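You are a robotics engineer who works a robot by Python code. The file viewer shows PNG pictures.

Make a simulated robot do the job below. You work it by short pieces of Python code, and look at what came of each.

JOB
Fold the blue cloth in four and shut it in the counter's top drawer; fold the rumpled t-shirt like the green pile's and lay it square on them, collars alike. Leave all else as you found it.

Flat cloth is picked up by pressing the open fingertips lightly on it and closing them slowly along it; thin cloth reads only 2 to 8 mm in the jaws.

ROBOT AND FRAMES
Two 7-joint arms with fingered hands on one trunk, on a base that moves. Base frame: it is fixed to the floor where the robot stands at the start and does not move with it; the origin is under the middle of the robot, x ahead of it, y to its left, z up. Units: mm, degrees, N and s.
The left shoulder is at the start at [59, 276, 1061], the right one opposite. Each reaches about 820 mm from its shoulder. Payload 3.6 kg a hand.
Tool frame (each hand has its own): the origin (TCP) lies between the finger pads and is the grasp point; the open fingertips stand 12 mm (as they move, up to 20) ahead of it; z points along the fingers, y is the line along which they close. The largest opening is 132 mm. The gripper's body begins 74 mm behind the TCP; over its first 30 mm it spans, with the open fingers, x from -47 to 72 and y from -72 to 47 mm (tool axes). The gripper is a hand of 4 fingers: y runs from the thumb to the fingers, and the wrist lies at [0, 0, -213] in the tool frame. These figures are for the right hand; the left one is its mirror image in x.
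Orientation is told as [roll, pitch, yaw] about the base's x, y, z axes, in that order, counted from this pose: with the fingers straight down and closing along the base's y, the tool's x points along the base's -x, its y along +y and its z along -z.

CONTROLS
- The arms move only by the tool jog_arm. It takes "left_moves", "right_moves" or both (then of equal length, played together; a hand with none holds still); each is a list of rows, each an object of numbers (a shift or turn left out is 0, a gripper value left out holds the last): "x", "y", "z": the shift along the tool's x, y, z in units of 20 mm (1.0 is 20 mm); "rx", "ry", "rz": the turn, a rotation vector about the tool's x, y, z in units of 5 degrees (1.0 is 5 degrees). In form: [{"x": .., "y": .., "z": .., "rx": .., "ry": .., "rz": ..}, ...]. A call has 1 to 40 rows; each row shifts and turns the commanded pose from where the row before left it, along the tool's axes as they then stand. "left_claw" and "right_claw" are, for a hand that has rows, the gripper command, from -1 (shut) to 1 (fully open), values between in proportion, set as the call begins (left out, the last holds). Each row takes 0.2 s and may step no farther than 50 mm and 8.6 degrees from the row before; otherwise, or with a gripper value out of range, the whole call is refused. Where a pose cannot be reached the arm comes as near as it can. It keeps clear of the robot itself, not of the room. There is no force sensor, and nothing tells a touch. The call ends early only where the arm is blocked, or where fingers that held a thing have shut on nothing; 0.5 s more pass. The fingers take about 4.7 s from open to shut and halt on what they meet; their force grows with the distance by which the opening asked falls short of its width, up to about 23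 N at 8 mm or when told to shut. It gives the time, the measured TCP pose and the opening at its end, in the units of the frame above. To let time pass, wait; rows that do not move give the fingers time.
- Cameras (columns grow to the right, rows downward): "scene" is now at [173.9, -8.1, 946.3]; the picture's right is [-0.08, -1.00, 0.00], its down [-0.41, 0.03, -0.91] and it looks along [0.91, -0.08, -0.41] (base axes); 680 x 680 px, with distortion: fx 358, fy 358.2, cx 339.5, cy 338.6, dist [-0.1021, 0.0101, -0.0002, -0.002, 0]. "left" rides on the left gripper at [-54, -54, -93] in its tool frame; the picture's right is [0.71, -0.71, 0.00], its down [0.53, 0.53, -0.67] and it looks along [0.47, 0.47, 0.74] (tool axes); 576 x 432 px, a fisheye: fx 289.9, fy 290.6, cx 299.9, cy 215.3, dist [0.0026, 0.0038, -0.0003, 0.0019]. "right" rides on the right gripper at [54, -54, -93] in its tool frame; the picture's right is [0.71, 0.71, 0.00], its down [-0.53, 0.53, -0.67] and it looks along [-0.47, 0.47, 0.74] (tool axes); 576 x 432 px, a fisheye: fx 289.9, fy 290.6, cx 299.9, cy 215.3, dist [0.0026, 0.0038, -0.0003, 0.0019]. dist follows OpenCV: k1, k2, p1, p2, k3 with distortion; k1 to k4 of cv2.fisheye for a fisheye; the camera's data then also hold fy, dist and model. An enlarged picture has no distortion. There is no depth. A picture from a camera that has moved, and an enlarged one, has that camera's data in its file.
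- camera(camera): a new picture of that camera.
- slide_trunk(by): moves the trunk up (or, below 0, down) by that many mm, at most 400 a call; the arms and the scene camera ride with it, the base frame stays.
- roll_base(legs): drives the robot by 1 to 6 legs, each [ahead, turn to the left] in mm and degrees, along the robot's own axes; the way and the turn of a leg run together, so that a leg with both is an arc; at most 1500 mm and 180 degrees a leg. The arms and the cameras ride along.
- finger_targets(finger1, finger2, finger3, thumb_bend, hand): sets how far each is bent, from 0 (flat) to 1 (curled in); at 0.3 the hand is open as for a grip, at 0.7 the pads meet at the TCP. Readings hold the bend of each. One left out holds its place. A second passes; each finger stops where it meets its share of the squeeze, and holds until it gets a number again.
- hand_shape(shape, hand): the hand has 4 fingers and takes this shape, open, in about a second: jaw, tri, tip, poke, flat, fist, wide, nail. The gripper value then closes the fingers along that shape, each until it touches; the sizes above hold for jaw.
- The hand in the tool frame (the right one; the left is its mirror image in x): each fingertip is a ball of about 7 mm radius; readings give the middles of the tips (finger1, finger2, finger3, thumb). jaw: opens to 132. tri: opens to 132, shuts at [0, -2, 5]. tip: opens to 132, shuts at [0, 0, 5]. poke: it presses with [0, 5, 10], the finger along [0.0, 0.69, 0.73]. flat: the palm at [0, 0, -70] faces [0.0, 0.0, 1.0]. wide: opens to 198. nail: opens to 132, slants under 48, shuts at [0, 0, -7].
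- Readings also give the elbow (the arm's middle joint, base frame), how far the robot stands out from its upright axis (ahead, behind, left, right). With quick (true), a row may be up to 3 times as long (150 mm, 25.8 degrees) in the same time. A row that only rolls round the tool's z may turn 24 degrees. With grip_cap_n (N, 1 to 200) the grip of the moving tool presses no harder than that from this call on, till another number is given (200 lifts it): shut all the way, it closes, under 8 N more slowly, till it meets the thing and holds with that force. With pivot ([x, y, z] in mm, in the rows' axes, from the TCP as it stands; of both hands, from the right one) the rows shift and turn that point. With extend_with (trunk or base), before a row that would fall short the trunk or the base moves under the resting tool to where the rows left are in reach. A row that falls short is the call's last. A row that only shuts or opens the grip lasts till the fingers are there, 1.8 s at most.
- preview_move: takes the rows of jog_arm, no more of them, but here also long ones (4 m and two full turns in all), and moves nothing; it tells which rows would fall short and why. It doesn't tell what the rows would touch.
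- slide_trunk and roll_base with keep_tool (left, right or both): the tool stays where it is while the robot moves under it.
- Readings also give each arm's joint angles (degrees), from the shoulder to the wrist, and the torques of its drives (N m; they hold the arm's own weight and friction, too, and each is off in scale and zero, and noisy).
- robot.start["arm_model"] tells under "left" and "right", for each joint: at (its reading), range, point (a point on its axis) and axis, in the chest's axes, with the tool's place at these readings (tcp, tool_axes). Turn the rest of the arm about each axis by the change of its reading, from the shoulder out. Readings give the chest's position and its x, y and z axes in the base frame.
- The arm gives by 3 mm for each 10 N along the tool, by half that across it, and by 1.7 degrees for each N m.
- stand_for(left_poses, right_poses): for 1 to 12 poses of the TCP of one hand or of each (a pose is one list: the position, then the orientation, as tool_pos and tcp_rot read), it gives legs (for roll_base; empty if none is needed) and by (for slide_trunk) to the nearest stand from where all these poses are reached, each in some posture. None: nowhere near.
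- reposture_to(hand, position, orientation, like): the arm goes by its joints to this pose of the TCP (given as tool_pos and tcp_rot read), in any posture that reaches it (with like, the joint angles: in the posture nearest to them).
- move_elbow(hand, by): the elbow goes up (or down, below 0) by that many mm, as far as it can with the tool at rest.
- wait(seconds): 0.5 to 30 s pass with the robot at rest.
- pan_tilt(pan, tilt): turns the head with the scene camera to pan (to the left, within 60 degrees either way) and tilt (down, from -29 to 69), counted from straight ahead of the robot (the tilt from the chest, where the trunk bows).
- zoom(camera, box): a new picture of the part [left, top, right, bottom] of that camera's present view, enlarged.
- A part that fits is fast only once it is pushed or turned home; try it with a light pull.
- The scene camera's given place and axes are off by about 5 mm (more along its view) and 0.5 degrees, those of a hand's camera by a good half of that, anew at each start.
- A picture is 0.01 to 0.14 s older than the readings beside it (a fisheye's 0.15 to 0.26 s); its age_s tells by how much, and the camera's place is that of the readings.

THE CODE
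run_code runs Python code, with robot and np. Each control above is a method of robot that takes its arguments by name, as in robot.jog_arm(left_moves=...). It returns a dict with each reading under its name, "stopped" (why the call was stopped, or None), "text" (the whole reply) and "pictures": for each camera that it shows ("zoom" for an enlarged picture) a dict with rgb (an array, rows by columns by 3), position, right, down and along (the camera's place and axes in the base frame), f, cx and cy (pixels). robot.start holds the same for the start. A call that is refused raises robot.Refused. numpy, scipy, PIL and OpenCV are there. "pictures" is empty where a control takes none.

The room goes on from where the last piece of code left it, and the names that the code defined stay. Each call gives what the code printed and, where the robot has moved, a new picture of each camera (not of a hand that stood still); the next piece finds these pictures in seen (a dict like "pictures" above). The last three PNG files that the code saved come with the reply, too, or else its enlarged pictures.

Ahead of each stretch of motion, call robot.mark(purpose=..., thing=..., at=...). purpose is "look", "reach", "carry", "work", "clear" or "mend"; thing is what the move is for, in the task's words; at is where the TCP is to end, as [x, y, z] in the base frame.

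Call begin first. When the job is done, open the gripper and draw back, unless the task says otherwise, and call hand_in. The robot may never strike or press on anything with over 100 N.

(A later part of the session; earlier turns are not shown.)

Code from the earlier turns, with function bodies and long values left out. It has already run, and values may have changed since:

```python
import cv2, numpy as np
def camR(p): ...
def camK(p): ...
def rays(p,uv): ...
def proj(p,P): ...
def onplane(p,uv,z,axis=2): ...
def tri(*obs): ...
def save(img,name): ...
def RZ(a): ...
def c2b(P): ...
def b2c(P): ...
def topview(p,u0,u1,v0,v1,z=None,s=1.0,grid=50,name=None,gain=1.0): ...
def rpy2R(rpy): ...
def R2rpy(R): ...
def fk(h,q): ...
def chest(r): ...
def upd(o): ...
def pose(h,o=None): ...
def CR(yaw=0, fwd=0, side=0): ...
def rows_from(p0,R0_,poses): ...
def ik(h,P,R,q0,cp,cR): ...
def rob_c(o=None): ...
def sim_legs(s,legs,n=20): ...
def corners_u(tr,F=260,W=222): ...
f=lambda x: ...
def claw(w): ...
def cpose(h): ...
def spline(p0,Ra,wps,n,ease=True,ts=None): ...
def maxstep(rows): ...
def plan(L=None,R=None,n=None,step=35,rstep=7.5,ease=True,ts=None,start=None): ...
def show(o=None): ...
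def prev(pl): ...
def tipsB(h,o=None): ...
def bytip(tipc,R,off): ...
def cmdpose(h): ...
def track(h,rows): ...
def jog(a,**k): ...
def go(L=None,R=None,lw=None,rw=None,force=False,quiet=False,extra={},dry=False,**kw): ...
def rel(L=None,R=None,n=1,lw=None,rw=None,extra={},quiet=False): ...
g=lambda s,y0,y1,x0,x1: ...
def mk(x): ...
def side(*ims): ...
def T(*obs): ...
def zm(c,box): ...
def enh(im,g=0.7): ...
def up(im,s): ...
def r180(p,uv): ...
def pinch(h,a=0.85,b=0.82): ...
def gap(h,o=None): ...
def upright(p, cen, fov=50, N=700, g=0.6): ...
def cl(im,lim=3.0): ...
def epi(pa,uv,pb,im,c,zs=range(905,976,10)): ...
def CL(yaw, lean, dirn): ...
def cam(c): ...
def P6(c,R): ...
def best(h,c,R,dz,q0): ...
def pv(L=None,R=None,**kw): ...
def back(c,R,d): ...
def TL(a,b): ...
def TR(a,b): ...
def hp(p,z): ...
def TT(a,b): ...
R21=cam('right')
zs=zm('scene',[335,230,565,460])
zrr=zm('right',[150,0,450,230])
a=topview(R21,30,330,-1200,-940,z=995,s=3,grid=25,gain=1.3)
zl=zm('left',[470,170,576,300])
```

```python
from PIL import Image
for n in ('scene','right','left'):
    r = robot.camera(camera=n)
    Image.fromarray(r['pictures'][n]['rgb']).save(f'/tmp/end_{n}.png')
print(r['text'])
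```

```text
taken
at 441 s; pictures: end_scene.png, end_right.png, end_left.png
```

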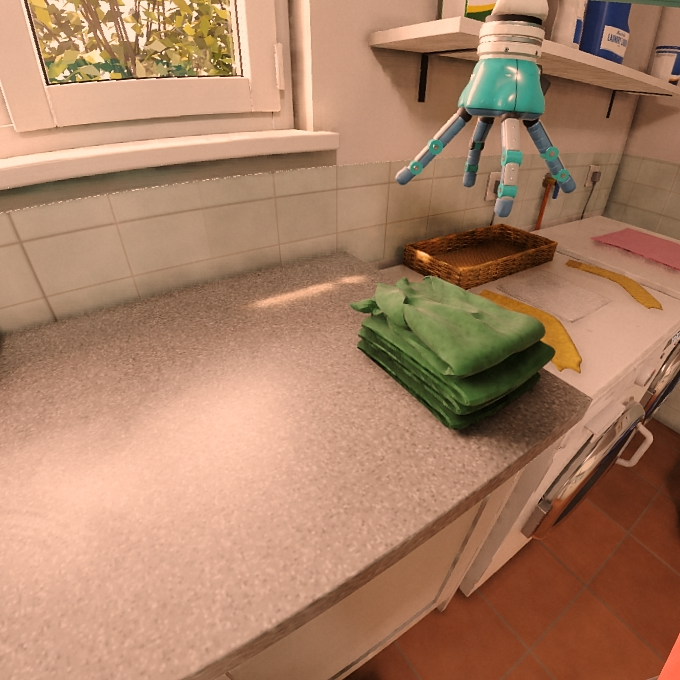

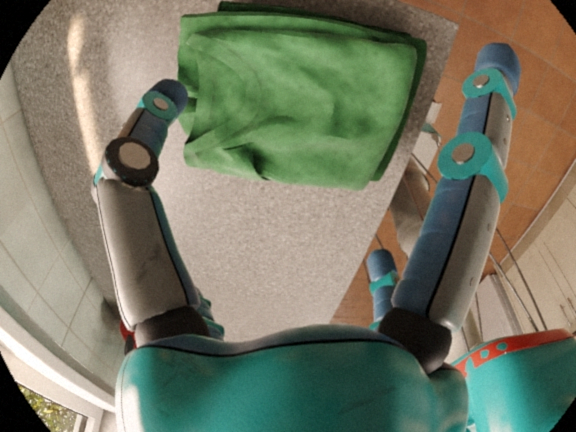

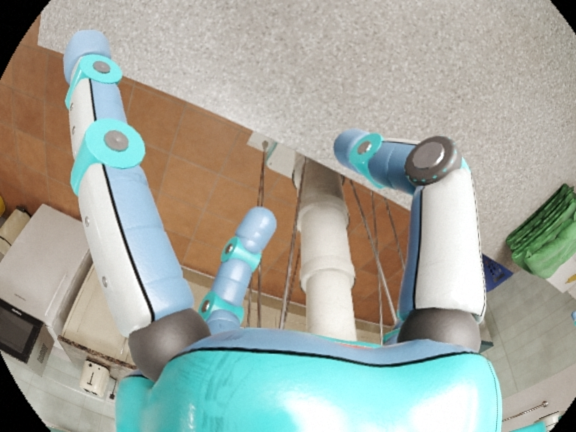

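```python
z=zm('scene',[330,220,590,480]); Image.fromarray(z['rgb']).save('/tmp/end_zoom.png')
print(pv(L=[((90,-400,1200),CR(75,0))],R=[((70,-1000,1200),CR(60,0))]))
for h in ('left','right'):
    p,Rm=cmdpose(h); print(h,b2c(p),np.round(Rm,2))
print(np.round(CR(75,0),2),np.round(CR(60,0),2))
```

```text
['every row is in reach']
left [ 119.7 -400.3 1199.5] [[-0.3 -0.9  0. ]
 [-0.9  0.3  0. ]
 [-0.  -0.  -1. ]]
right [  165. -1090.  1150.] [[-0.6 -0.8  0. ]
 [-0.8  0.6 -0. ]
 [-0.   0.  -1. ]]
[[-0.3 -0.9  0. ]
 [-0.9  0.3  0. ]
 [ 0.   0.  -1. ]] [[-0.6 -0.8  0. ]
 [-0.8  0.6  0. ]
 [ 0.   0.  -1. ]]
at 441 s; pictures: scene, end_zoom.png
```

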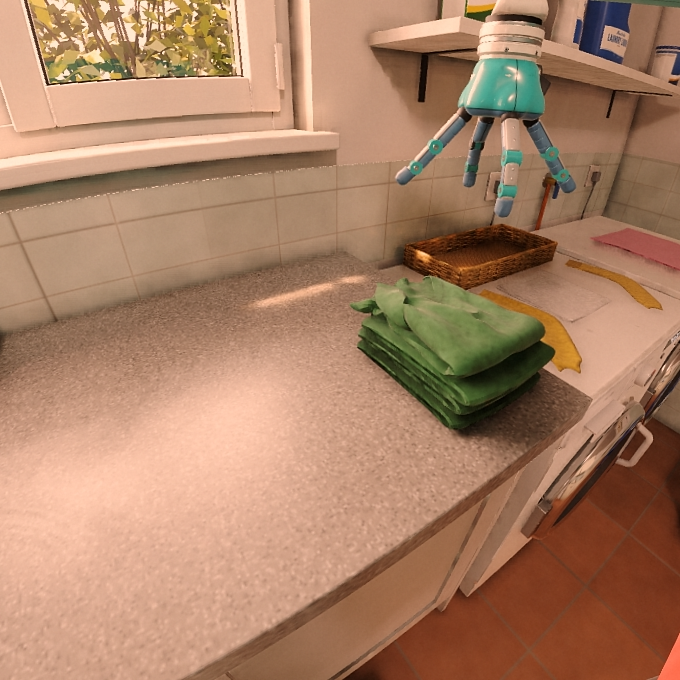

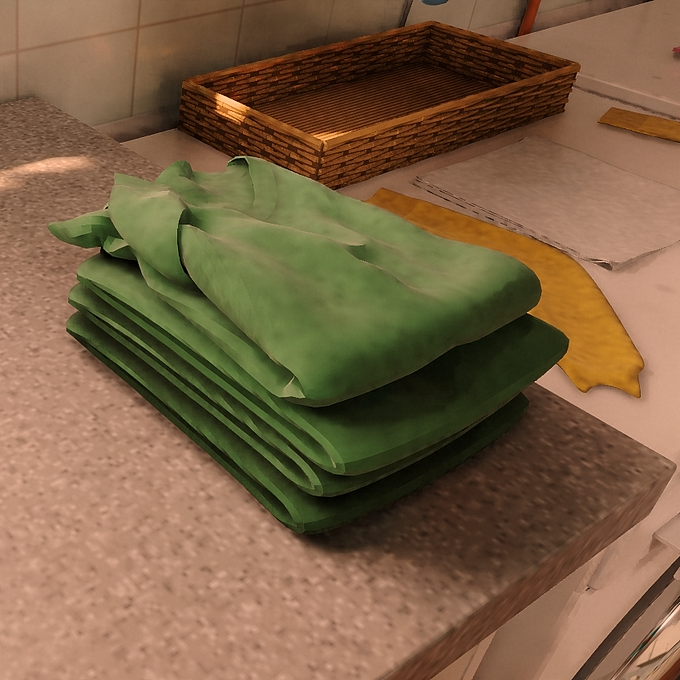

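```python
robot.mark(purpose='clear',thing='folded t-shirt on the green pile',at=[float(x) for x in c2b((70,-1000,1200))])
o=go(L=[((90,-400,1200),CR(75,0))],R=[((70,-1000,1200),CR(60,0))],lw=130,rw=130)
```

```text
6 rows
left c [  90.3 -399.7 1199.6] rpy [-0.1 -0.2 75. ] tip w 129.2 q [67.2, 76.9, -49.4, 129.3, -79.3, 97.2, 53.0] 
    tips [[-96.1, 0.2, -9.8], [0.2, 71.9, 4.6], [95.8, 0.2, -9.8], [0.1, -72.2, 4.6]] bend [0.05, 0.31, 0.05, 0.31] tq [9.71, 5.12, 4.7, -1.53, -0.07, -0.14, -0.09]
right c [  69.5 -999.4 1197.2] rpy [ 0.   0.  60.4] tip w 128.9 q [65.6, 85.6, -50.0, 133.8, 103.1, -92.8, -85.5] 
    tips [[95.9, 0.0, -9.1], [0.9, 71.5, 5.4], [-93.4, 0.0, -6.8], [-0.1, -72.1, 4.9]] bend [0.05, 0.3, 0.08, 0.31] tq [10.47, 4.83, 5.32, -1.86, 0.22, 0.19, -0.09]
stopped None clock 442.8 chest [-250.2 -688.3 1332.3] robot [-249.1 -686.8    0.3]
at 443 s; pictures: scene, right, left
```

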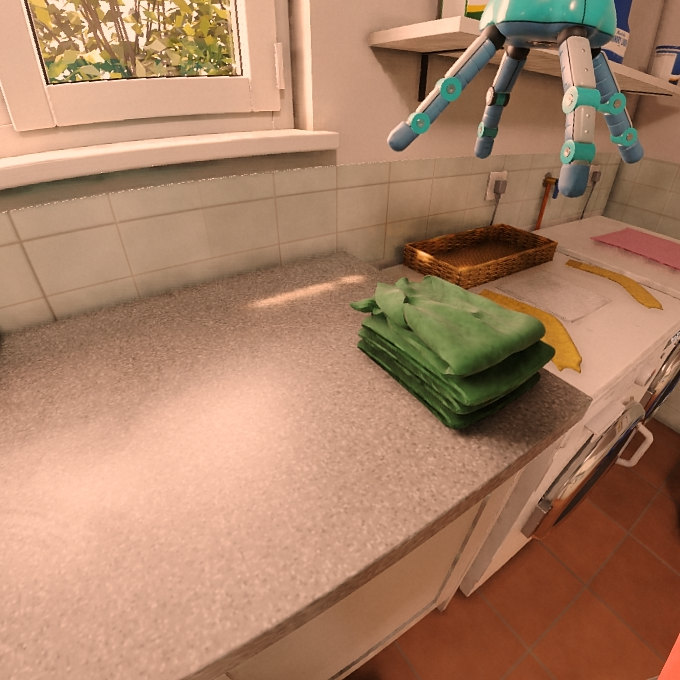

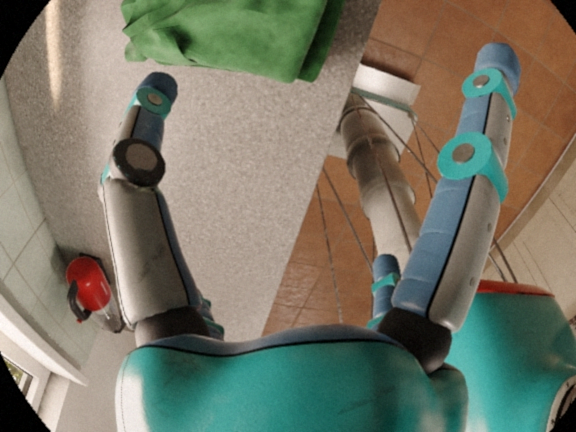

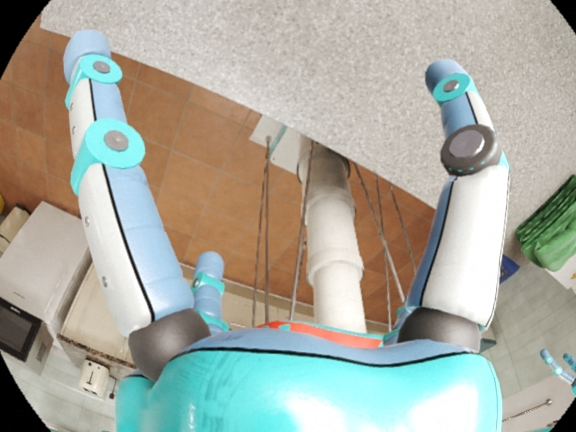

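Request:
hand_in()

```text
Handed in.
```

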